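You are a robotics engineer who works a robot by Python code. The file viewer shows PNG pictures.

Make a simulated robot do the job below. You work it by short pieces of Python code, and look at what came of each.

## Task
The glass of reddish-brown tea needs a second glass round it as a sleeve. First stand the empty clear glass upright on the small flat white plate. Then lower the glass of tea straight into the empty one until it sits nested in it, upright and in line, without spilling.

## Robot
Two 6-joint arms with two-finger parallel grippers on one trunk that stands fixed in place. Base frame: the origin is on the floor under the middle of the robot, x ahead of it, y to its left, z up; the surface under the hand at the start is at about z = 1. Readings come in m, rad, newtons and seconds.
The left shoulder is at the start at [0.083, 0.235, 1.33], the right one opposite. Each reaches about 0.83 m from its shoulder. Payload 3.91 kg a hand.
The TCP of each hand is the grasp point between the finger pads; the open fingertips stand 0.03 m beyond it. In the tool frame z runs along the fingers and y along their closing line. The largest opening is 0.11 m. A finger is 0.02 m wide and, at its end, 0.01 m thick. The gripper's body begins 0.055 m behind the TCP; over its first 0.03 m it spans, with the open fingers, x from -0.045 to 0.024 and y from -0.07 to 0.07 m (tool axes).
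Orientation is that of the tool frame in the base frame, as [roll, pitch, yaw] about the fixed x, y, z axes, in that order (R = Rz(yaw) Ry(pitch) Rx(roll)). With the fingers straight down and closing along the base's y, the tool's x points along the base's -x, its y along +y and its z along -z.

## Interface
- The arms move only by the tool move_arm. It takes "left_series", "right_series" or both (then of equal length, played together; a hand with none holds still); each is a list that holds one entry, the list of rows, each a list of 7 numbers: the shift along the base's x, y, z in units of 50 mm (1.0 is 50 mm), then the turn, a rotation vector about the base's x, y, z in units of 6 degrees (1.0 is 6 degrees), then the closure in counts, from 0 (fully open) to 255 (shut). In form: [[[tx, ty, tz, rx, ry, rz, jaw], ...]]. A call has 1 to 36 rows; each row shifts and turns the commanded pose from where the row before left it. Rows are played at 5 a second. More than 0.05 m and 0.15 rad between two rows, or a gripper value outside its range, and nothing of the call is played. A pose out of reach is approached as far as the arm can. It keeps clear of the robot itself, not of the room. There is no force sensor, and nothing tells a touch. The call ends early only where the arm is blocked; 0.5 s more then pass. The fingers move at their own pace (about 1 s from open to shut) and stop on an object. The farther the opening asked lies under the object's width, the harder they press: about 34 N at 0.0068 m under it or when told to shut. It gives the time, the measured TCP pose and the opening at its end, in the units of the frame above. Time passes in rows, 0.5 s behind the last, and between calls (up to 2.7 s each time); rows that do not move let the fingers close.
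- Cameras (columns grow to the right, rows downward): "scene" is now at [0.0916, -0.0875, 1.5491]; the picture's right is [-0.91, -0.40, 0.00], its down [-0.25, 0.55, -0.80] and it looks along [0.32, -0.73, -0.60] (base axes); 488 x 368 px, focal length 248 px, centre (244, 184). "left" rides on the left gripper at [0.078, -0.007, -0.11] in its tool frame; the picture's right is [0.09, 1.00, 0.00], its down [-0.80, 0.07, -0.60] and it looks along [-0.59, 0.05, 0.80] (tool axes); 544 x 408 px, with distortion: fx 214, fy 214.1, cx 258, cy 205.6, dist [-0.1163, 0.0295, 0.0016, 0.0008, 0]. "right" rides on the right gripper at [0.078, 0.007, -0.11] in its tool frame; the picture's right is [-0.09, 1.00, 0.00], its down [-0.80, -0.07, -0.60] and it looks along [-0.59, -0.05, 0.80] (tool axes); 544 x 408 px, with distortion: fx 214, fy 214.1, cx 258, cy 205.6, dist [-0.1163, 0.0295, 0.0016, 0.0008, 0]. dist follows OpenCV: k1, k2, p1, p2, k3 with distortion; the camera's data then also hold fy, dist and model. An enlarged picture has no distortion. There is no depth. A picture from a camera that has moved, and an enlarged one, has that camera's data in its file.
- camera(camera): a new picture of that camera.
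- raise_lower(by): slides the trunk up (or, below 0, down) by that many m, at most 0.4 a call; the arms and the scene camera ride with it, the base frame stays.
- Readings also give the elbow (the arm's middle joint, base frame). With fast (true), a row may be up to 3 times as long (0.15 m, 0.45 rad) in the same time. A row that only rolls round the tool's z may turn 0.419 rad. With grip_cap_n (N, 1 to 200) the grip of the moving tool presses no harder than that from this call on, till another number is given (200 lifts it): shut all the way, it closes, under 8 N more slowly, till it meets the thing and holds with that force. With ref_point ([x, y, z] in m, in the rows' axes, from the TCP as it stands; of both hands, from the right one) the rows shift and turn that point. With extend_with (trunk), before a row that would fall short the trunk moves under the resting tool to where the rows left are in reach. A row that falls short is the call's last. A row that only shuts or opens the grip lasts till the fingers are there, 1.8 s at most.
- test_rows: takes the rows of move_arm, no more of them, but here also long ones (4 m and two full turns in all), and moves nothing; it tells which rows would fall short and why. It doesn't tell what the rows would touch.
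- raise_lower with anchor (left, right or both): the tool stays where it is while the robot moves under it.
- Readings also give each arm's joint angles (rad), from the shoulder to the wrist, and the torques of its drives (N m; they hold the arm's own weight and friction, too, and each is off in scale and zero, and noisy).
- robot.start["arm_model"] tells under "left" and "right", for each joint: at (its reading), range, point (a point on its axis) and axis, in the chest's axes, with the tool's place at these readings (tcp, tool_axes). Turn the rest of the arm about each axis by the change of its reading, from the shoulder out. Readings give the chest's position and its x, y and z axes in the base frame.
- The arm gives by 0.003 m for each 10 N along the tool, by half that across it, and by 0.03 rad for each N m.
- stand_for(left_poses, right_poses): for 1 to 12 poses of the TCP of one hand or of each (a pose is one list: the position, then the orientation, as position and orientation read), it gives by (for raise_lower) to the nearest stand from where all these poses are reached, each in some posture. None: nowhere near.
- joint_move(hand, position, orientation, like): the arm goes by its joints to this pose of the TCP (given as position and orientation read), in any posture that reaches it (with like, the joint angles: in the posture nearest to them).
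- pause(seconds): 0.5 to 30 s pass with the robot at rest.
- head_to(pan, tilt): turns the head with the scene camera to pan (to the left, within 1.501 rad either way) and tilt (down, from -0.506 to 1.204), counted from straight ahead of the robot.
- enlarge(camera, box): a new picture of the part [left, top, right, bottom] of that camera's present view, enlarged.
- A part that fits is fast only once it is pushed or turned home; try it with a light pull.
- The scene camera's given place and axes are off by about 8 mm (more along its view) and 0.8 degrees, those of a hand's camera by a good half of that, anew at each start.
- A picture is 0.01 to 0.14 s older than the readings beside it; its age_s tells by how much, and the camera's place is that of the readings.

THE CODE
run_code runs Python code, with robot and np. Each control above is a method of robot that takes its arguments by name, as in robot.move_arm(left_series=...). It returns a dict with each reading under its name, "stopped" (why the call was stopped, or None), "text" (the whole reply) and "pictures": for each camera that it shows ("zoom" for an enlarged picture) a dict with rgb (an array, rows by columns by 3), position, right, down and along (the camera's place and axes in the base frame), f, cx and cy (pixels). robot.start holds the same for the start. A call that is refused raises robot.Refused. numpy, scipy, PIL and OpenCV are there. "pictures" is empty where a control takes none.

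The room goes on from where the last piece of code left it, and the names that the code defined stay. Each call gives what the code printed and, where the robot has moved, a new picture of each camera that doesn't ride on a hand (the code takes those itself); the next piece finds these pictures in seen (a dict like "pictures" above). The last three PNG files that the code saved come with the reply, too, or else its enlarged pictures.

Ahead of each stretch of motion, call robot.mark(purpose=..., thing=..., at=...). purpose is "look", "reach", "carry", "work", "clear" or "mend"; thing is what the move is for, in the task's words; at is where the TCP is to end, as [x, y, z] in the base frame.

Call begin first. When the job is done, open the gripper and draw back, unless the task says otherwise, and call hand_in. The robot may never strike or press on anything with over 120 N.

Request:
begin()

```text
The code runs in /workdir/runs/start0.
time_s: 0.0
left_position: [0.312, 0.3199, 1.3202]
left_orientation: [-3.142, -0.002, 3.141]
left_grip_width: 0.1101
left_joint angles: [0.175, 2.545, 0.0, 2.309, 2.485, -1.129, 0.473]
left_joint torques: [3.4, 6.97, 0.14, -5.95, 0.09, -0.05, -0.08]
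left_elbow: [0.0609, 0.4336, 1.6215]
right_position: [0.329, -0.3536, 1.3199]
right_orientation: [3.141, -0.003, -3.141]
right_grip_width: 0.1102
right_joint angles: [0.168, 2.396, 0.0, 2.22, 2.363, -1.253, 0.485]
right_joint torques: [4.85, 8.05, -0.82, -4.16, 0.01, -0.07, 0.01]
right_elbow: [0.0719, -0.4723, 1.5888]
trunk travel left (down, up): [-0.825, 0.115]
chest position: [0.0018, -0.0004, 1.329]
chest axes: [[1.0, -0.0002, -0.002], [0.0002, 1.0, 0.0002], [0.002, -0.0002, 1.0]]
head pan, tilt: [-1.154, 0.646]
at 0 s; pictures: scene
```

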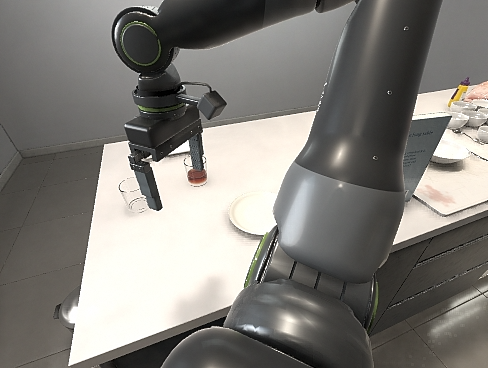

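```python
import pprint
print({k:(v if k!='pictures' else None) for k,v in robot.start.items()})
from PIL import Image
def save(p,name,s=1):
    im=Image.fromarray(p['rgb'])
    if s!=1: im=im.resize((int(im.width*s),int(im.height*s)),Image.LANCZOS)
    im.save(name)
def info(p): print({k:v for k,v in p.items() if k!='rgb'})
P0={}
for c in ['scene','left','right']:
    r=robot.camera(camera=c); P0[c]=r['pictures'][c]; info(P0[c]); save(P0[c],c+'0.png',2)
```

```text
{'stopped': None, 'text': 'time_s: 0.0\nleft_position: [0.312, 0.3199, 1.3202]\nleft_orientation: [-3.142, -0.002, 3.141]\nleft_grip_width: 0.1101\nleft_joint angles: [0.175, 2.545, 0.0, 2.309, 2.485, -1.129, 0.473]\nleft_joint torques: [3.4, 6.97, 0.14, -5.95, 0.09, -0.05, -0.08]\nleft_elbow: [0.0609, 0.4336, 1.6215]\nright_position: [0.329, -0.3536, 1.3199]\nright_orientation: [3.141, -0.003, -3.141]\nright_grip_width: 0.1102\nright_joint angles: [0.168, 2.396, 0.0, 2.22, 2.363, -1.253, 0.485]\nright_joint torques: [4.85, 8.05, -0.82, -4.16, 0.01, -0.07, 0.01]\nright_elbow: [0.0719, -0.4723, 1.5888]\ntrunk travel left (down, up): [-0.825, 0.115]\nchest position: [0.0018, -0.0004, 1.329]\nchest axes: [[1.0, -0.0002, -0.002], [0.0002, 1.0, 0.0002], [0.002, -0.0002, 1.0]]\nhead pan, tilt: [-1.154, 0.646]', 'time_s': 0.0, 'left_position': [0.312, 0.3199, 1.3202], 'left_orientation': [-3.142, -0.002, 3.141], 'left_grip_width': 0.1101, 'left_joint angles': [0.175, 2.545, 0.0, 2.309, 2.485, -1.129, 0.473], 'left_joint torques': [3.4, 6.97, 0.14, -5.95, 0.09, -0.05, -0.08], 'left_elbow': [0.0609, 0.4336, 1.6215], 'right_position': [0.329, -0.3536, 1.3199], 'right_orientation': [3.141, -0.003, -3.141], 'right_grip_width': 0.1102, 'right_joint angles': [0.168, 2.396, 0.0, 2.22, 2.363, -1.253, 0.485], 'right_joint torques':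 [4.85, 8.05, -0.82, -4.16, 0.01, -0.07, 0.01], 'right_elbow': [0.0719, -0.4723, 1.5888], 'trunk travel left (down, up)': [-0.825, 0.115], 'chest position': [0.0018, -0.0004, 1.329], 'chest axes': [[1.0, -0.0002, -0.002], [0.0002, 1.0, 0.0002], [0.002, -0.0002, 1.0]], 'head pan, tilt': [-1.154, 0.646], 'pictures': None, 'arm_model': {'left': {'at': [0.17366, 2.54417, 0.0, 2.30907, 2.48535, -1.12975, 0.47246], 'range': [[-1.15192, 2.96706], [-0.40143, 2.56563], [0.0, 0.0], [0.03491, 2.51327], [-2.86234, 2.86234], [-2.00713, 2.00713], [-3.00197, 3.00197]], 'point': [[0.0774, 0.1653, 0.0003], [0.0804, 0.2353, 0.0005], [0.0682, 0.2946, 0.0863], [0.0595, 0.4322, 0.2898], [0.1458, 0.4018, 0.2648], [0.3048, 0.3205, 0.1811], [0.305, 0.3205, 0.1261]], 'axis': [[0.0005, -0.969, -0.2472], [0.9846, -0.0427, 0.1694], [0.0, 0.0, 0.0], [0.1307, 0.8239, -0.5515], [-0.8063, 0.412, 0.4244], [-0.4555, -0.8902, -0.0012], [-0.003, 0.0002, 1.0]], 'slides': [False, False, False, False, False, False, False], 'tcp': [0.3054, 0.3205, -0.0089], 'tool_axes': [[-1.0, 0.0005, -0.003], [0.0005, 1.0, -0.0002], [0.003, -0.0002, -1.0]]}, 'right': {'at': [0.16685, 2.39721, 0.0, 2.21971, 2.36405, -1.25297, 0.48573], 'range': [[-1.15192, 2.96706], [-0.40143, 2.56563], [0.0, 0.0], [0.03491, 2.51327], [-2.86234, 2.86234], [-2.00713, 2.00713], [-3.00197, 3.00197]], 'point': [[0.0774, -0.1647, 0.0004], [0.0803, -0.2346, 0.0006], [0.0706, -0.3059, 0.0771], [0.0678, -0.4715, 0.2587], [0.1563, -0.4407, 0.2435], [0.3221, -0.3533, 0.1823], [0.3223, -0.3533, 0.1273]], 'axis': [[-0.0005, -0.9688, 0.2476], [-0.9858, -0.0411, -0.1629], [0.0, 0.0, 0.0], [-0.1406, 0.7328, 0.6658], [0.841, 0.4432, -0.3102], [0.4667, -0.8844, 0.0016], [0.0029, -0.0003, -1.0]], 'slides': [False, False, False, False, False, False, False], 'tcp':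 [0.3227, -0.3534, -0.0077], 'tool_axes': [[-1.0, 0.0001, -0.0029], [0.0001, 1.0, -0.0003], [0.0029, -0.0003, -1.0]]}}}
{'position': array([ 0.0916, -0.0875,  1.5491]), 'right': array([-0.9145, -0.4047,  0.0017]), 'down': array([-0.2453,  0.5509, -0.7977]), 'along': array([ 0.3219, -0.7299, -0.603 ]), 'f': 248.5, 'cx': 244.0, 'cy': 184.0, 'age_s': 0.026}
{'position': array([0.2336, 0.313 , 1.4312]), 'right': array([-0.0876,  0.9962, -0.0011]), 'down': array([0.8016, 0.0711, 0.5937]), 'along': array([ 0.5915,  0.0512, -0.8046]), 'f': 214.0, 'cx': 258.0, 'cy': 205.6, 'fy': 214.1, 'dist': array([-0.1163,  0.0295,  0.0016,  0.0008,  0.    ]), 'model': 'radial', 'age_s': 0.019}
{'position': array([ 0.2503, -0.3473,  1.4296]), 'right': array([8.870e-02, 9.961e-01, 3.000e-04]), 'down': array([ 0.8015, -0.0716,  0.5938]), 'along': array([ 0.5914, -0.0524, -0.8046]), 'f': 214.0, 'cx': 258.0, 'cy': 205.6, 'fy': 214.1, 'dist': array([-0.1163,  0.0295,  0.0016,  0.0008,  0.    ]), 'model': 'radial', 'age_s': 0.028}
at 0 s; pictures: scene0.png, left0.png, right0.png
```

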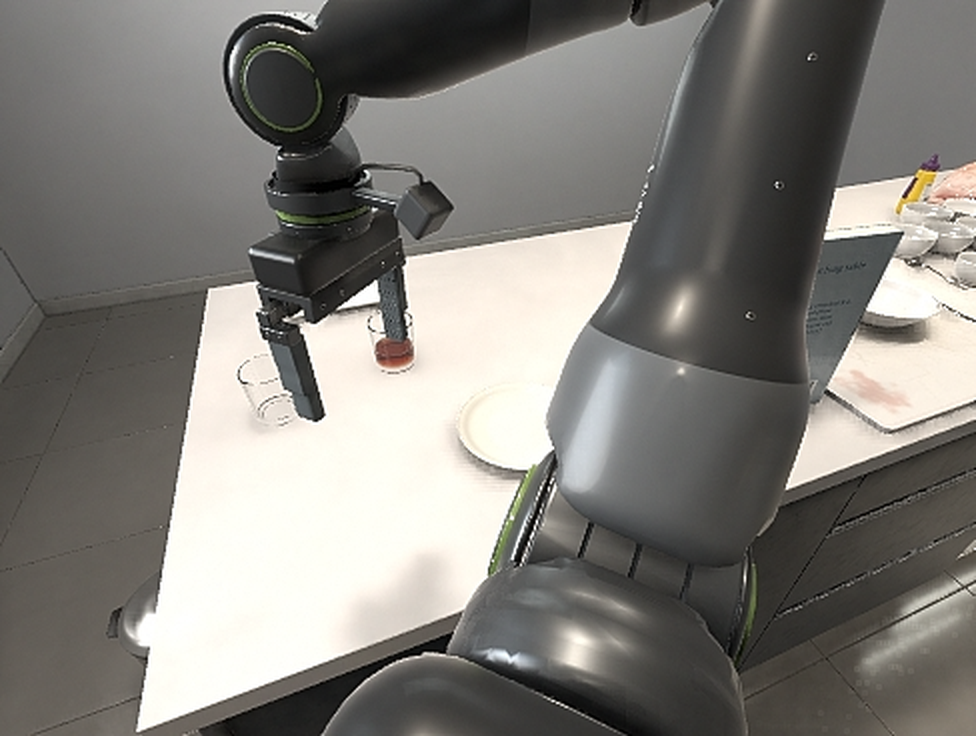

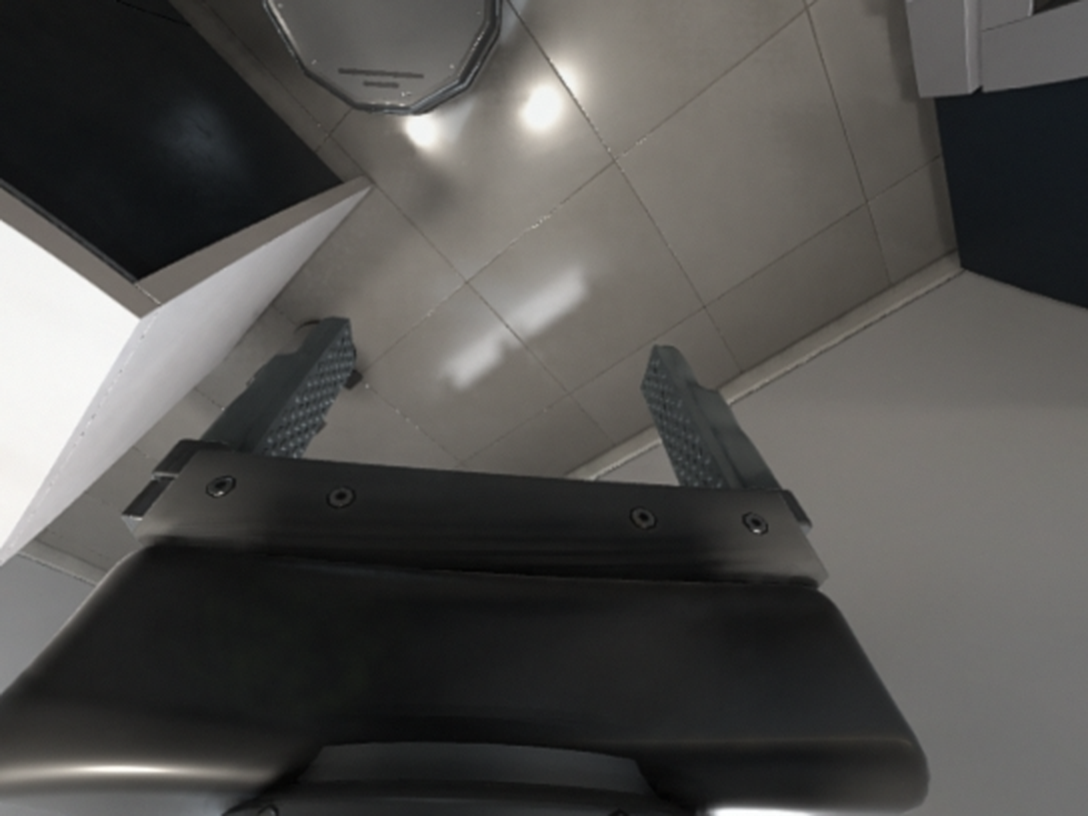

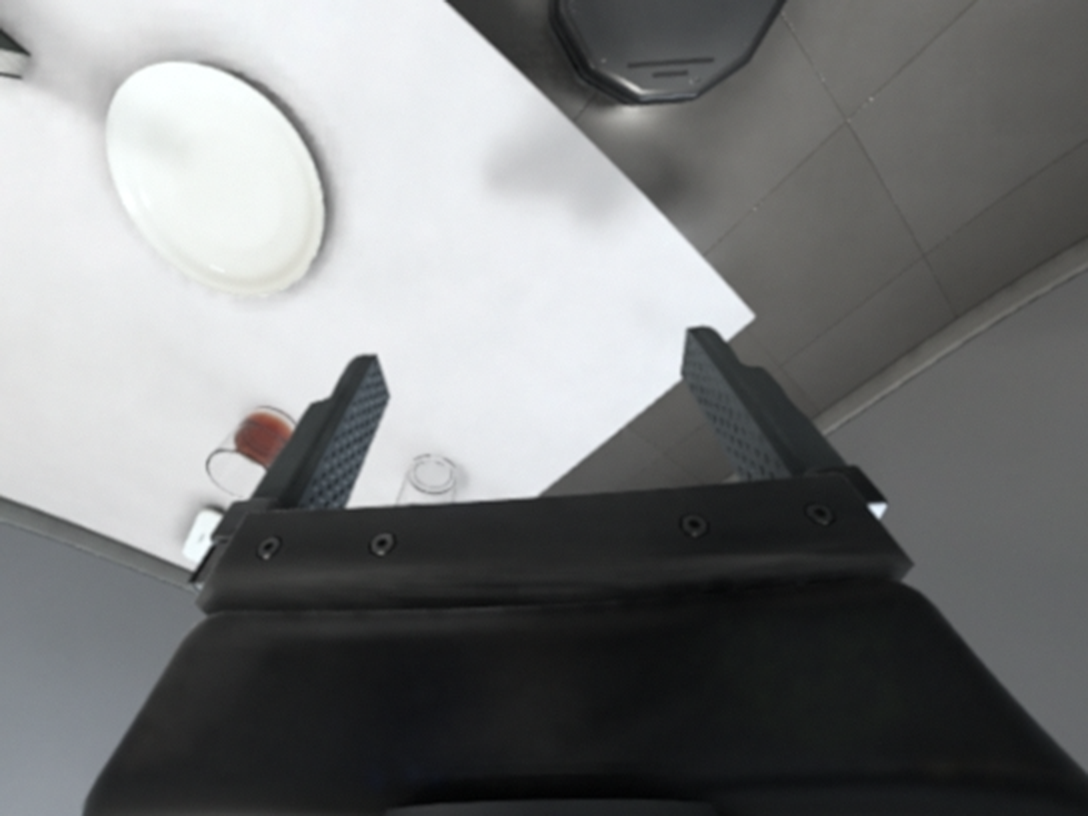

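```python
Z={}
def zoom(cam,box,name):
    r=robot.enlarge(camera=cam,box=box); p=r['pictures']['zoom']; info(p); print(p['rgb'].shape); save(p,name+'.png'); Z[name]=p; return p
zoom('scene',[100,140,225,234],'s_gl')
zoom('scene',[110,168,170,222],'s_empty')
zoom('scene',[170,145,230,195],'s_tea')
```

```text
{'position': array([ 0.0916, -0.0875,  1.5491]), 'right': array([-0.9145, -0.4047,  0.0017]), 'down': array([-0.2453,  0.5509, -0.7977]), 'along': array([ 0.3219, -0.7299, -0.603 ]), 'f': 970.2, 'cx': 562.2, 'cy': 172.3, 'age_s': 0.026}
(368, 488, 3)
{'position': array([ 0.0916, -0.0875,  1.5491]), 'right': array([-0.9145, -0.4047,  0.0017]), 'down': array([-0.2453,  0.5509, -0.7977]), 'along': array([ 0.3219, -0.7299, -0.603 ]), 'f': 1693.6, 'cx': 952.7, 'cy': 109.0, 'age_s': 0.026}
(368, 488, 3)
{'position': array([ 0.0916, -0.0875,  1.5491]), 'right': array([-0.9145, -0.4047,  0.0017]), 'down': array([-0.2453,  0.5509, -0.7977]), 'along': array([ 0.3219, -0.7299, -0.603 ]), 'f': 1829.0, 'cx': 567.8, 'cy': 287.0, 'age_s': 0.026}
(368, 488, 3)
at 0 s; pictures: s_gl.png, s_empty.png, s_tea.png
```

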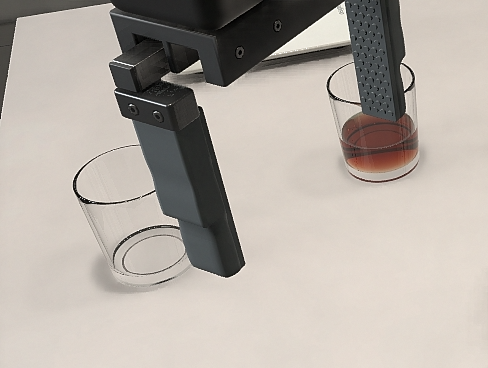

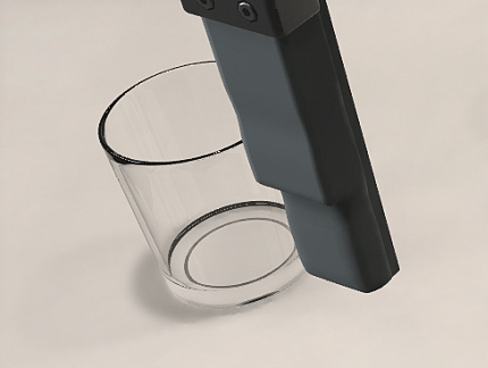

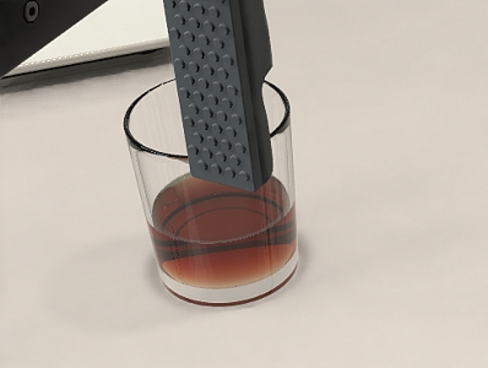

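```python
zoom('right',[35,15,195,160],'r_plate')
zoom('right',[85,185,175,265],'r_tea')
zoom('right',[175,205,265,265],'r_empty')
```

```text
{'position': array([ 0.2503, -0.3473,  1.4296]), 'right': array([8.870e-02, 9.961e-01, 3.000e-04]), 'down': array([ 0.8015, -0.0716,  0.5938]), 'along': array([ 0.5914, -0.0524, -0.8046]), 'f': 516.9, 'cx': 654.9, 'cy': 521.6, 'age_s': 0.028}
(410, 544, 3)
{'position': array([ 0.2503, -0.3473,  1.4296]), 'right': array([8.870e-02, 9.961e-01, 3.000e-04]), 'down': array([ 0.8015, -0.0716,  0.5938]), 'along': array([ 0.5914, -0.0524, -0.8046]), 'f': 1011.7, 'cx': 916.1, 'cy': 106.2, 'age_s': 0.028}
(410, 544, 3)
{'position': array([ 0.2503, -0.3473,  1.4296]), 'right': array([8.870e-02, 9.961e-01, 3.000e-04]), 'down': array([ 0.8015, -0.0716,  0.5938]), 'along': array([ 0.5914, -0.0524, -0.8046]), 'f': 1262.0, 'cx': 502.5, 'cy': 27.3, 'age_s': 0.028}
(410, 544, 3)
at 0 s; pictures: r_plate.png, r_tea.png, r_empty.png
```

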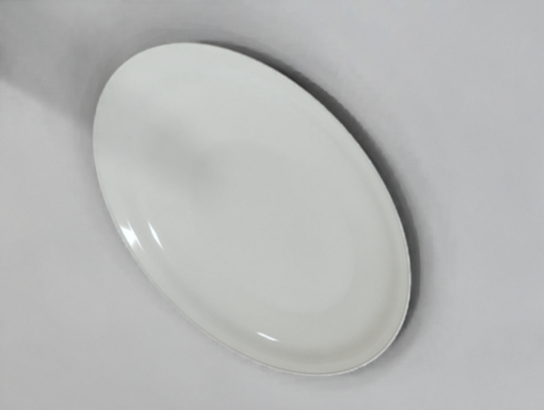

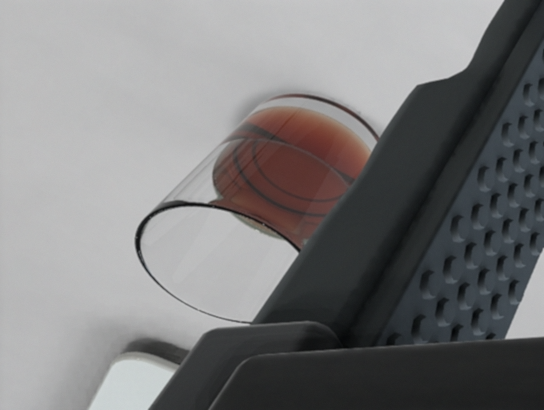

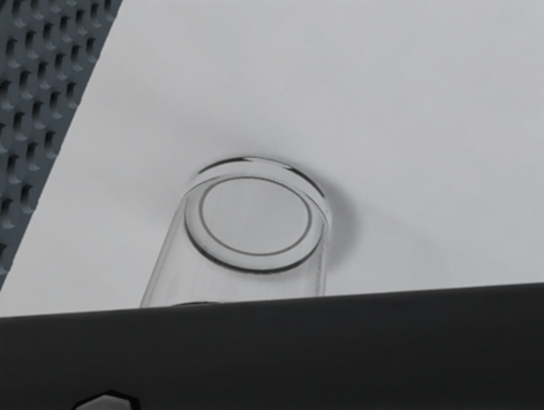

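```python
zoom('scene',[215,180,295,245],'s_plate')
zoom('scene',[388,70,488,230],'s_right')
zoom('scene',[0,100,300,368],'s_all')
```

```text
{'position': array([ 0.0916, -0.0875,  1.5491]), 'right': array([-0.9145, -0.4047,  0.0017]), 'down': array([-0.2453,  0.5509, -0.7977]), 'along': array([ 0.3219, -0.7299, -0.603 ]), 'f': 1407.0, 'cx': 181.7, 'cy': 22.6, 'age_s': 0.026}
(368, 488, 3)
{'position': array([ 0.0916, -0.0875,  1.5491]), 'right': array([-0.9145, -0.4047,  0.0017]), 'down': array([-0.2453,  0.5509, -0.7977]), 'along': array([ 0.3219, -0.7299, -0.603 ]), 'f': 571.6, 'cx': -73.2, 'cy': 262.2, 'age_s': 0.026}
(368, 488, 3)
{'position': array([ 0.0916, -0.0875,  1.5491]), 'right': array([-0.9145, -0.4047,  0.0017]), 'down': array([-0.2453,  0.5509, -0.7977]), 'along': array([ 0.3219, -0.7299, -0.603 ]), 'f': 341.2, 'cx': 335.0, 'cy': 115.3, 'age_s': 0.026}
(368, 488, 3)
at 0 s; pictures: s_plate.png, s_right.png, s_all.png
```

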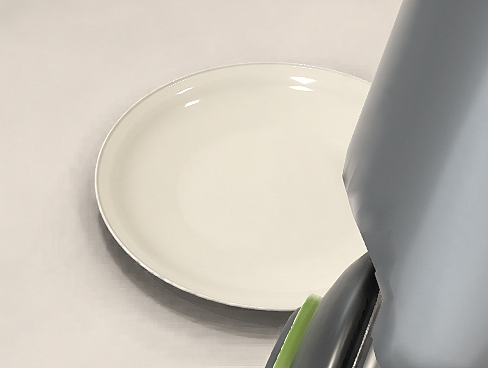

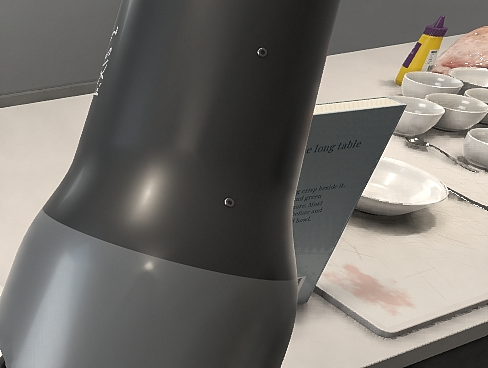

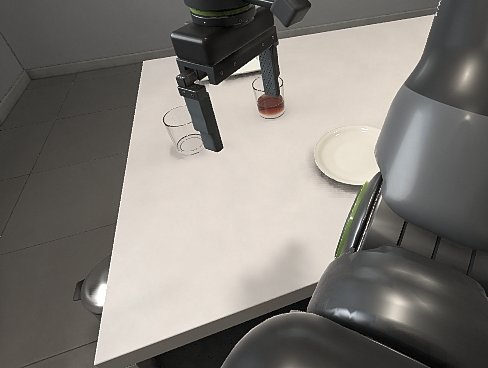

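```python
zoom('scene',[150,120,220,172],'s_white')
zoom('right',[75,240,135,300],'r_white')
zoom('right',[0,0,80,60],'r_book')
```

```text
{'position': array([ 0.0916, -0.0875,  1.5491]), 'right': array([-0.9145, -0.4047,  0.0017]), 'down': array([-0.2453,  0.5509, -0.7977]), 'along': array([ 0.3219, -0.7299, -0.603 ]), 'f': 1732.5, 'cx': 655.3, 'cy': 448.9, 'age_s': 0.026}
(368, 488, 3)
{'position': array([ 0.2503, -0.3473,  1.4296]), 'right': array([8.870e-02, 9.961e-01, 3.000e-04]), 'down': array([ 0.8015, -0.0716,  0.5938]), 'along': array([ 0.5914, -0.0524, -0.8046]), 'f': 1290.0, 'cx': 1267.9, 'cy': -215.2, 'age_s': 0.028}
(410, 544, 3)
{'position': array([ 0.2503, -0.3473,  1.4296]), 'right': array([8.870e-02, 9.961e-01, 3.000e-04]), 'down': array([ 0.8015, -0.0716,  0.5938]), 'along': array([ 0.5914, -0.0524, -0.8046]), 'f': 1255.0, 'cx': 1713.8, 'cy': 1372.9, 'age_s': 0.028}
(410, 544, 3)
at 0 s; pictures: s_white.png, r_white.png, r_book.png
```

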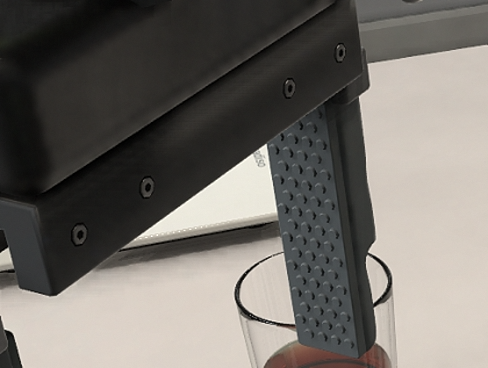

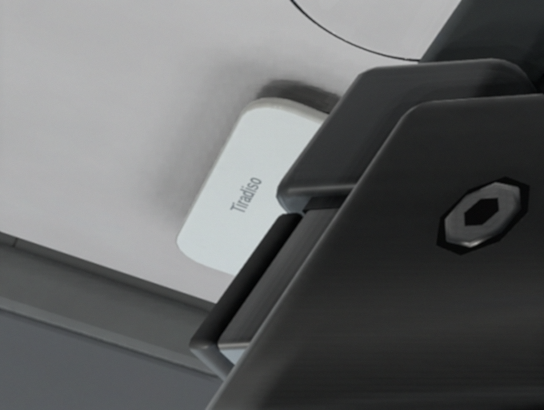

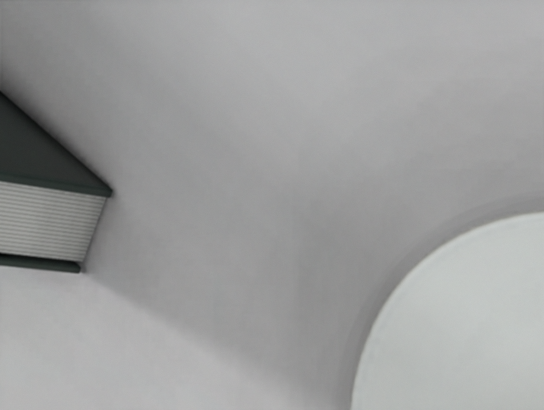

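```python
import cv2
from scipy.optimize import least_squares
from scipy.spatial.transform import Rotation as Rot
def ray(p,u,v):
    x=(u-p['cx'])/p['f']; y=(v-p['cy'])/p.get('fy',p['f'])
    if 'dist' in p:
        x,y=cv2.undistortPoints(np.array([[[x,y]]],float),np.eye(3),np.array(p['dist'])).ravel()
    d=p['right']*x+p['down']*y+p['along']; return d/np.linalg.norm(d)
def proj(p,X):
    X=np.atleast_2d(X)-p['position']; x=X@p['right']/(X@p['along']); y=X@p['down']/(X@p['along'])
    if 'dist' in p:
        k1,k2,p1,p2,k3=p['dist']; r2=x*x+y*y; k=1+k1*r2+k2*r2*r2+k3*r2**3
        x,y=x*k+2*p1*x*y+p2*(r2+2*x*x), y*k+p1*(r2+2*y*y)+2*p2*x*y
    return np.c_[x*p['f']+p['cx'], y*p.get('fy',p['f'])+p['cy']]
def onz(p,u,v,z):
    d=ray(p,u,v); return p['position']+d*(z-p['position'][2])/d[2]
def tri(obs):
    A=np.zeros((3,3));b=np.zeros(3)
    for p,u,v in obs:
        d=ray(p,u,v);M=np.eye(3)-np.outer(d,d);A+=M;b+=M@p['position']
    X=np.linalg.solve(A,b)
    return X,[np.linalg.norm(np.cross(X-p['position'],ray(p,u,v))) for p,u,v in obs]
def circ(c,r,n=360):
    t=np.linspace(0,2*np.pi,n); return np.c_[c[0]+r*np.cos(t),c[1]+r*np.sin(t),np.full(n,c[2])]
def cfit(p,pts,z):
    X=np.array([onz(p,u,v,z)[:2] for u,v in pts])
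    f=lambda q: np.linalg.norm(X-q[:2],axis=1)-q[2]
    s=least_squares(f,[*X.mean(0),0.04]); return s.x.round(4), np.abs(s.fun).max().round(4)
print('corner',tri([(P0['scene'],68.5,366),(P0['right'],377.5,158.5)]))
for n in ['s_empty','s_tea','r_tea']: save(Z[n],n+'x.png',2.5)
```

```text
corner (array([ 0.45284332, -0.10543903,  1.00866376]), [np.float64(0.0024496692797914125), np.float64(0.002449669279791373)])
at 0 s; pictures: s_emptyx.png, s_teax.png, r_teax.png
```

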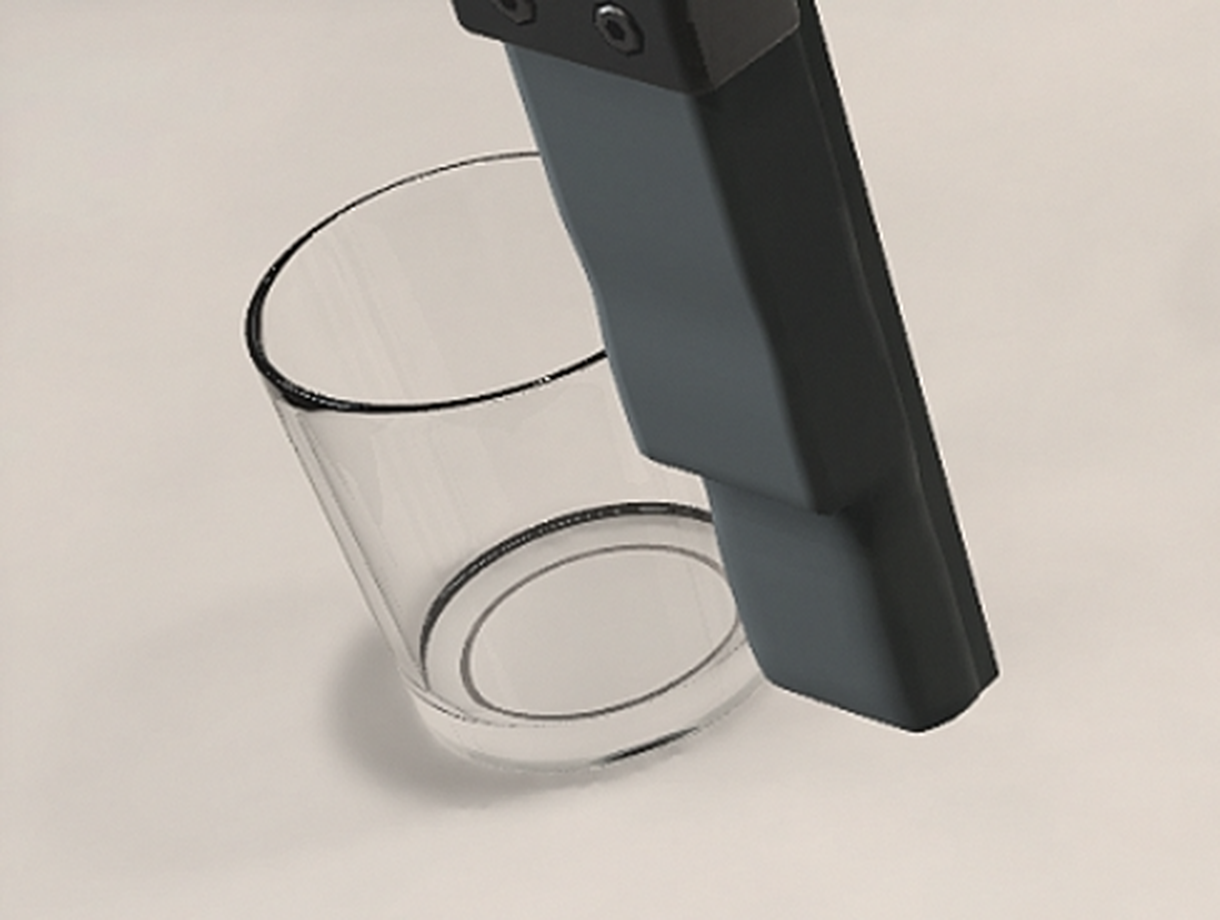

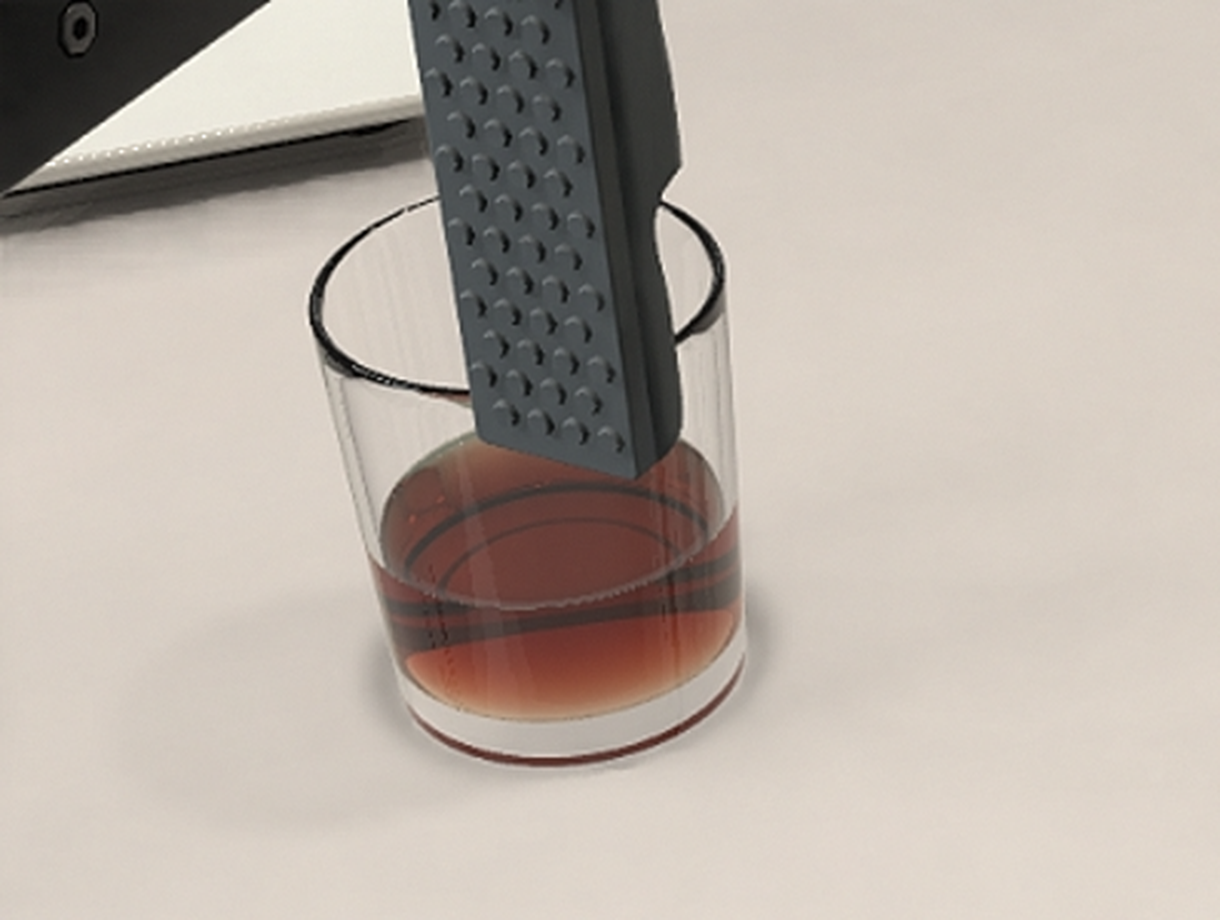

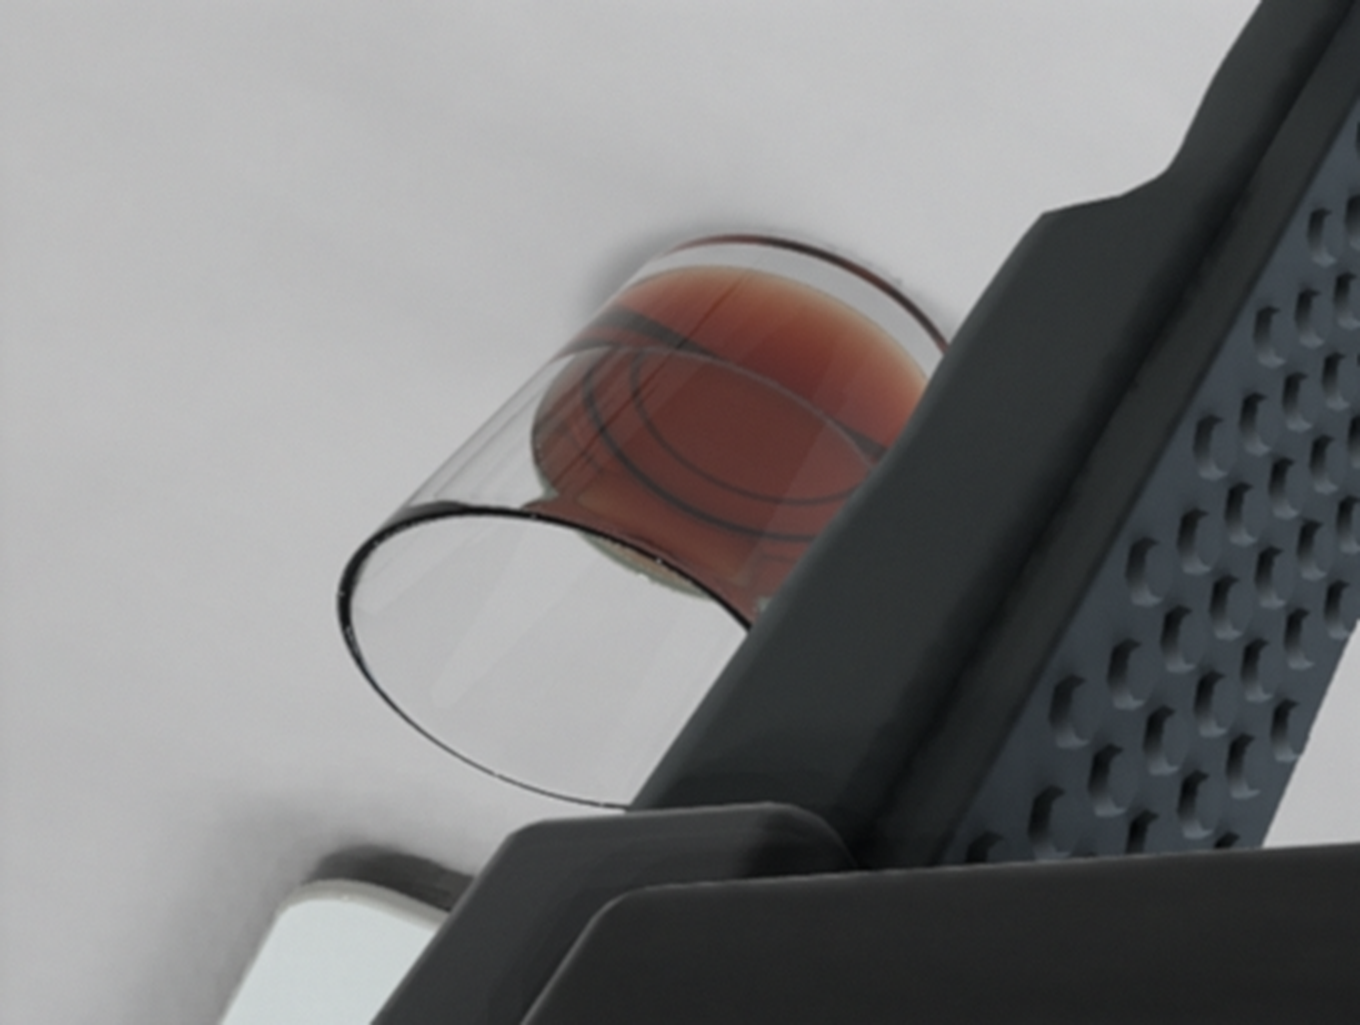

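```python
A=lambda l,s=2.5: np.array(l,float)/s
e_rim=A([(245,330),(255,290),(290,243),(350,202),(420,172),(480,157),(535,152),(605,356),(540,385),(470,405),(400,413),(330,410),(280,392),(255,365)])
e_base=A([(425,725),(460,755),(510,770),(560,772),(620,765),(680,743),(730,714),(760,680)])
t_rim=A([(309,312),(320,270),(360,231),(400,210),(435,198),(668,201),(705,228),(726,270),(718,305),(680,342),(465,395),(400,390),(350,373),(320,345)])
t_base=A([(410,712),(445,745),(500,764),(560,769),(620,760),(680,735),(725,700),(746,660)])
tr_rim=A([(337,605),(350,562),(390,524),(450,508),(520,512),(600,532),(680,572),(748,625),(352,655),(400,714),(460,760),(540,793),(625,811)])
tr_base=A([(650,258),(690,240),(740,233),(800,240),(860,263),(910,298),(948,343)])
er_base=np.array([(186,190),(200,171),(225,159),(250,155),(280,161),(305,174),(322,192),(331,212)],float)
ps=np.array([(94,185),(100,152),(125,114),(160,87),(200,70),(250,62),(300,64),(345,72),(370,81),(103,223),(130,259),(170,286),(220,303),(270,310),(295,310)],float)
pr=np.array([(93,140),(98,100),(118,68),(150,48),(190,42),(240,53),(290,80),(340,124),(380,176),(404,230),(411,280),(403,325),(380,357),(340,375),(300,375),(250,360),(200,331),(150,282),(115,225),(98,180)],float)
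for z in [0.99,1.0,1.01,1.02]:
    print(z,'ebase',cfit(Z['s_empty'],e_base,z),cfit(Z['r_empty'],er_base,z))
    print(z,'tbase',cfit(Z['s_tea'],t_base,z),cfit(Z['r_tea'],tr_base,z))
for z in [1.0,1.01,1.02,1.03,1.04]:
    print(z,'plate',cfit(Z['s_plate'],ps,z),cfit(Z['r_plate'],pr,z))
for z in [1.07,1.08,1.09,1.10,1.11]:
    print(z,'erim',cfit(Z['s_empty'],e_rim,z),'trim',cfit(Z['s_tea'],t_rim,z),cfit(Z['r_tea'],tr_rim,z))
```

```text
0.99 ebase (array([ 0.6578, -0.5105,  0.0343]), np.float64(0.0006)) (array([ 0.6725, -0.5042,  0.0352]), np.float64(0.0007))
0.99 tbase (array([ 0.5565, -0.7101,  0.035 ]), np.float64(0.0004)) (array([ 0.5708, -0.7089,  0.0359]), np.float64(0.0003))
1.0 ebase (array([ 0.6476, -0.5029,  0.0337]), np.float64(0.0005)) (array([ 0.6629, -0.5007,  0.0344]), np.float64(0.0006))
1.0 tbase (array([ 0.5482, -0.6989,  0.0344]), np.float64(0.0004)) (array([ 0.5635, -0.7007,  0.0351]), np.float64(0.0003))
1.01 ebase (array([ 0.6375, -0.4954,  0.0331]), np.float64(0.0005)) (array([ 0.6533, -0.4971,  0.0336]), np.float64(0.0006))
1.01 tbase (array([ 0.5398, -0.6878,  0.0338]), np.float64(0.0004)) (array([ 0.5562, -0.6925,  0.0342]), np.float64(0.0003))
1.02 ebase (array([ 0.6274, -0.4878,  0.0325]), np.float64(0.0005)) (array([ 0.6437, -0.4935,  0.0328]), np.float64(0.0006))
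1.02 tbase (array([ 0.5315, -0.6767,  0.0331]), np.float64(0.0004)) (array([ 0.5489, -0.6842,  0.0334]), np.float64(0.0003))
1.0 plate (array([ 0.2787, -0.6438,  0.1023]), np.float64(0.0016)) (array([ 0.2819, -0.6391,  0.1051]), np.float64(0.0011))
1.01 plate (array([ 0.2753, -0.6337,  0.1004]), np.float64(0.0015)) (array([ 0.2812, -0.6323,  0.1027]), np.float64(0.0011))
1.02 plate (array([ 0.2719, -0.6236,  0.0986]), np.float64(0.0015)) (array([ 0.2804, -0.6255,  0.1002]), np.float64(0.001))
1.03 plate (array([ 0.2685, -0.6134,  0.0967]), np.float64(0.0015)) (array([ 0.2797, -0.6187,  0.0978]), np.float64(0.001))
1.04 plate (array([ 0.2651, -0.6033,  0.0948]), np.float64(0.0015)) (array([ 0.279 , -0.6119,  0.0953]), np.float64(0.001))
1.07 erim (array([ 0.6728, -0.5209,  0.0404]), np.float64(0.0009)) trim (array([ 0.5683, -0.7246,  0.041 ]), np.float64(0.0011)) (array([ 0.5836, -0.723 ,  0.0422]), np.float64(0.0008))
1.08 erim (array([ 0.6607, -0.5118,  0.0395]), np.float64(0.0008)) trim (array([ 0.5584, -0.7113,  0.0401]), np.float64(0.0011)) (array([ 0.5743, -0.7125,  0.041 ]), np.float64(0.0008))
1.09 erim (array([ 0.6486, -0.5028,  0.0387]), np.float64(0.0008)) trim (array([ 0.5484, -0.698 ,  0.0393]), np.float64(0.0011)) (array([ 0.5651, -0.7021,  0.0399]), np.float64(0.0008))
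1.1 erim (array([ 0.6364, -0.4937,  0.0378]), np.float64(0.0008)) trim (array([ 0.5385, -0.6847,  0.0384]), np.float64(0.0011)) (array([ 0.5558, -0.6916,  0.0387]), np.float64(0.0007))
1.11 erim (array([ 0.6243, -0.4847,  0.037 ]), np.float64(0.0008)) trim (array([ 0.5285, -0.6714,  0.0376]), np.float64(0.0011)) (array([ 0.5465, -0.6812,  0.0375]), np.float64(0.0007))
at 0 s; pictures: none, as the robot has not moved
```

```python
M=robot.start['arm_model']['right']; chest=np.array(robot.start['chest position'])
def fk(q):
    T=np.eye(4); pts=[]
    for i in range(7):
        a=np.array(M['axis'][i]); p=np.array(M['point'][i])
        pts.append(T[:3,:3]@p+T[:3,3]+chest)
        if np.linalg.norm(a)==0: continue
        R=Rot.from_rotvec(a/np.linalg.norm(a)*(q[i]-M['at'][i])).as_matrix()
        S=np.eye(4);S[:3,:3]=R;S[:3,3]=p-R@p; T=T@S
    return T[:3,:3]@np.array(M['tcp'])+T[:3,3]+chest, T[:3,:3]@np.array(M['tool_axes']).T, np.array(pts)
def ik(p,R,q0):
    idx=[0,1,3,4,5,6]
    def f(x):
        q=np.zeros(7);q[idx]=x;pp,RR,_=fk(q)
        return np.r_[pp-p,0.2*Rot.from_matrix(R@RR.T).as_rotvec()]
    s=least_squares(f,np.array(q0)[idx]); q=np.zeros(7);q[idx]=s.x; return q,np.abs(s.fun).max()
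def Rtool(tilt,yaw):
    t=np.radians(tilt); B=np.array([[-np.cos(t),0,np.sin(t)],[0,1,0],[-np.sin(t),0,-np.cos(t)]])
    return Rot.from_euler('z',yaw,degrees=True).as_matrix()@B
np.set_printoptions(precision=4,suppress=True,linewidth=160)
q0=np.array(robot.start['right_joint angles'])
for tilt in [25,35,45,55]:
  q=q0
  for name,p,yaw in [('pre',(0.59,-0.47,1.15),-25),('empty',(0.647,-0.497,1.08),-25),('plate',(0.277,-0.622,1.09),-55),('tea',(0.548,-0.69,1.09),-44),('over',(0.277,-0.622,1.21),-55)]:
    q,e=ik(np.array(p),Rtool(tilt,yaw),q); print(tilt,name,q.round(2),round(e,4),fk(q)[2][3].round(2))
for u,v in [(405,203),(415,197),(445,215)]: print(onz(P0['scene'],u,v,1.0))
print(tri([(Z['s_right'],406,103),(Z['r_book'],113,193)]),tri([(Z['s_right'],406,103),(Z['r_book'],80,270)]))
for z in (1.15,1.2,1.25): print(onz(Z['r_book'],113,193,z),onz(Z['s_right'],406,103,z))
```

```text
25 pre [-0.97  2.87  0.    1.51  2.93 -0.27  0.19] 0.0 [ 0.33 -0.36  1.53]
25 empty [-1.32  2.98  0.    1.09  3.42 -0.39 -0.17] 0.0 [ 0.38 -0.35  1.44]
25 plate [-0.7   1.87  0.    1.98  1.   -0.99  1.71] 0.0379 [ 0.09 -0.57  1.42]
25 tea [-1.44  2.65  0.    0.91  3.29 -0.5  -0.07] 0.0 [ 0.32 -0.46  1.42]
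25 over [-0.19  1.87  0.    1.85  1.41 -1.56  1.32] 0.077 [ 0.1  -0.57  1.43]
35 pre [-0.95  2.86  0.    1.64  1.25 -0.07  1.86] 0.0 [ 0.32 -0.37  1.53]
35 empty [-1.28  2.98  0.    1.25  0.81  0.1   2.43] 0.0 [ 0.37 -0.35  1.45]
35 plate [-0.83  1.87  0.    2.12  0.53 -1.07  2.12] 0.0364 [ 0.09 -0.57  1.42]
35 tea [-1.36  2.62  0.    1.1   0.11  0.18  3.07] 0.0 [ 0.31 -0.46  1.43]
35 over [-0.27  1.87  0.    2.1  -2.08  1.57  4.83] 0.0708 [ 0.1  -0.57  1.43]
45 pre [-0.96  2.86  0.    1.74  0.17 -0.31  2.94] 0.0 [ 0.32 -0.37  1.53]
45 empty [-1.28  2.98  0.    1.37 -0.24 -0.22  3.49] 0.0 [ 0.38 -0.35  1.45]
45 plate [-0.96  1.87  0.    2.19  0.19 -1.18  2.38] 0.0297 [ 0.09 -0.57  1.42]
45 tea [-1.35  2.62  0.    1.23 -0.03 -0.11  3.21] 0.0 [ 0.31 -0.46  1.44]
45 over [-0.45  1.87  0.    2.29  0.69 -1.63  2.01] 0.0557 [ 0.1  -0.57  1.42]
55 pre [-1.01  2.88  0.    1.82 -6.23 -0.59  9.35] 0.0 [ 0.33 -0.36  1.52]
55 empty [-1.31  3.    0.    1.44 -6.35 -0.49  9.63] 0.0 [ 0.38 -0.34  1.44]
55 plate [-1.06  1.87  0.    2.22 -6.32 -1.28  8.81] 0.0191 [ 0.09 -0.57  1.42]
55 tea [-1.37  2.64  0.    1.32 -6.29 -0.39  9.49] 0.0 [ 0.32 -0.46  1.43]
55 over [-0.65  1.87  0.    2.37 -5.94 -1.69  8.51] 0.0498 [ 0.09 -0.57  1.42]
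[-0.1481 -0.8744  1.    ]
[-0.1816 -0.9233  1.    ]
[-0.2596 -0.8617  1.    ]
(array([ 0.1707, -0.2026,  1.5363]), [np.float64(0.11013213716566764), np.float64(0.11013213716566762)]) (array([ 0.1748, -0.1763,  1.5507]), [np.float64(0.10731352744930664), np.float64(0.10731352744930649)])
[ 0.1938 -0.6048  1.15  ] [-0.3044 -1.3736  1.15  ]
[ 0.2039 -0.5588  1.2   ] [-0.2548 -1.2125  1.2   ]
[ 0.214  -0.5127  1.25  ] [-0.2052 -1.0513  1.25  ]
at 0 s; pictures: none, as the robot has not moved
```

```python
lo=np.array(M['range'])[:,0]; hi=np.array(M['range'])[:,1]; idx=[0,1,3,4,5,6]
AX=[np.array(a)/max(np.linalg.norm(a),1e-9) for a in M['axis']]; PT=[np.array(p) for p in M['point']]
def rod(a,t):
    K=np.array([[0,-a[2],a[1]],[a[2],0,-a[0]],[-a[1],a[0],0]]); return np.eye(3)+np.sin(t)*K+(1-np.cos(t))*K@K
def fkJ(q,dz=0):
    R=np.eye(3);t=np.zeros(3);pts=[];ax=[]
    for i in range(7):
        pts.append(R@PT[i]+t); ax.append(R@AX[i])
        if i==2: continue
        S=rod(AX[i],q[i]-M['at'][i]); t=t+R@(PT[i]-S@PT[i]); R=R@S
    p=R@np.array(M['tcp'])+t; pts=np.array(pts);ax=np.array(ax)
    J=np.r_[np.cross(ax[idx],p-pts[idx]).T,ax[idx].T]
    o=chest+[0,0,dz]
    return p+o,R@np.array(M['tool_axes']).T,pts+o,J
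def ik2(p,R,q,dz=0,n=60):
    q=np.array(q,float)
    for k in range(n):
        pp,RR,_,J=fkJ(q,dz); e=np.r_[p-pp,0.2*Rot.from_matrix(R@RR.T).as_rotvec()]
        if np.abs(e).max()<1e-5: break
        J=J.copy();J[3:]*=0.2
        d=np.linalg.solve(J.T@J+1e-5*np.eye(6),J.T@e); d*=min(1,0.4/np.abs(d).max()); q[idx]+=d
    return q,np.abs(e).max()
rng=np.random.default_rng(0)
def allik(p,R,dz,n=24):
    out=[]
    for k in range(n):
        q,e=ik2(np.array(p),R,rng.uniform(lo,hi),dz,40)
        if e>1e-4: continue
        q=(q-(lo+hi)/2+np.pi)%(2*np.pi)-np.pi+(lo+hi)/2
        if (q[idx]<lo[idx]).any() or (q[idx]>hi[idx]).any(): continue
        if not any(np.abs(q-o).max()<0.02 for o in out): out.append(q)
    return out
for dz in [0,0.11]:
 for tilt in [20,45,65]:
  for name,p,yaw in [('empty',(0.647,-0.497,1.08),-35),('tea',(0.548,-0.69,1.09),-50),('plate',(0.277,-0.622,1.09),-80),('over',(0.277,-0.622,1.21),-80)]:
    for q in allik(p,Rtool(tilt,yaw),dz): print(dz,tilt,name,q.round(2),fkJ(q,dz)[2][3].round(2))
print([onz(Z['r_book'],u,v,1.0) for u,v in [(113,193),(80,270),(0,90)]])
```

```text
0 20 empty [ 0.75  0.68  0.    1.17 -2.72  1.68 -2.65] [ 0.32 -0.43  1.16]
0 20 empty [ 0.75  0.68  0.    1.17  0.42 -1.68  0.49] [ 0.32 -0.43  1.16]
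0 20 tea [ 0.61  1.04  0.    0.97  0.7  -1.51  0.48] [ 0.25 -0.52  1.21]
0 20 tea [ 0.61  1.04  0.    0.97 -2.44  1.51 -2.66] [ 0.25 -0.52  1.21]
0 45 empty [ 0.53  0.64  0.    1.49  0.17 -1.38  0.63] [ 0.27 -0.43  1.1 ]
0 45 tea [ 0.32  1.06  0.    1.35 -2.66  1.2  -2.34] [ 0.18 -0.54  1.18]
0 45 tea [ 0.32  1.06  0.    1.35  0.48 -1.2   0.8 ] [ 0.18 -0.54  1.18]
0 65 empty [ 0.39  0.57  0.    1.57 -0.15 -1.07  0.76] [ 0.23 -0.42  1.07]
0 65 tea [ 0.18  1.    0.    1.46  0.05 -0.97  1.08] [ 0.15 -0.53  1.15]
0 65 plate [-0.57  1.37  0.    2.22  0.07 -1.73  2.03] [ 0.   -0.57  1.28]
0.11 20 empty [ 0.66  0.59  0.    1.    0.36 -1.41  0.46] [ 0.31 -0.41  1.23]
0.11 20 empty [ 0.66  0.59  0.    1.   -2.78  1.41 -2.68] [ 0.31 -0.41  1.23]
0.11 20 tea [ 0.56  0.91  0.    0.78  0.63 -1.26  0.43] [ 0.25 -0.5   1.28]
0.11 20 tea [ 0.56  0.91  0.    0.78 -2.51  1.26 -2.71] [ 0.25 -0.5   1.28]
0.11 20 plate [-0.61  1.49  0.    1.86  0.95 -1.06  1.78] [ 0.02 -0.58  1.42]
0.11 20 plate [-0.61  1.49  0.    1.86 -2.19  1.06 -1.36] [ 0.02 -0.58  1.42]
0.11 45 empty [ 0.44  0.53  0.    1.29  0.06 -1.1   0.65] [ 0.25 -0.4   1.18]
0.11 45 tea [ 0.29  0.88  0.    1.15  0.32 -0.97  0.79] [ 0.18 -0.5   1.23]
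0.11 45 tea [ 0.29  0.88  0.    1.15 -2.82  0.97 -2.35] [ 0.18 -0.5   1.23]
0.11 45 plate [-0.5   1.15  0.    2.    0.24 -1.45  1.85] [-0.02 -0.55  1.32]
0.11 65 empty [ 0.33  0.45  0.    1.32  2.79  0.78 -2.25] [ 0.22 -0.38  1.15]
0.11 65 empty [ 0.33  0.45  0.    1.32 -0.35 -0.78  0.9 ] [ 0.22 -0.38  1.15]
0.11 65 tea [ 0.19  0.8   0.    1.21 -0.19 -0.73  1.16] [ 0.16 -0.48  1.2 ]
0.11 65 plate [-0.45  0.85  0.    1.97 -0.35 -1.52  1.72] [-0.03 -0.49  1.23]
0.11 65 plate [-0.45  0.85  0.    1.97  2.79  1.52 -1.42] [-0.03 -0.49  1.23]
0.11 65 over [-0.6   1.45  0.    2.24  0.13 -1.73  2.11] [ 0.02 -0.58  1.41]
[array([ 0.1636, -0.743 ,  1.    ]), array([ 0.1763, -0.7638,  1.    ]), array([ 0.1441, -0.7548,  1.    ])]
at 0 s; pictures: none, as the robot has not moved
```

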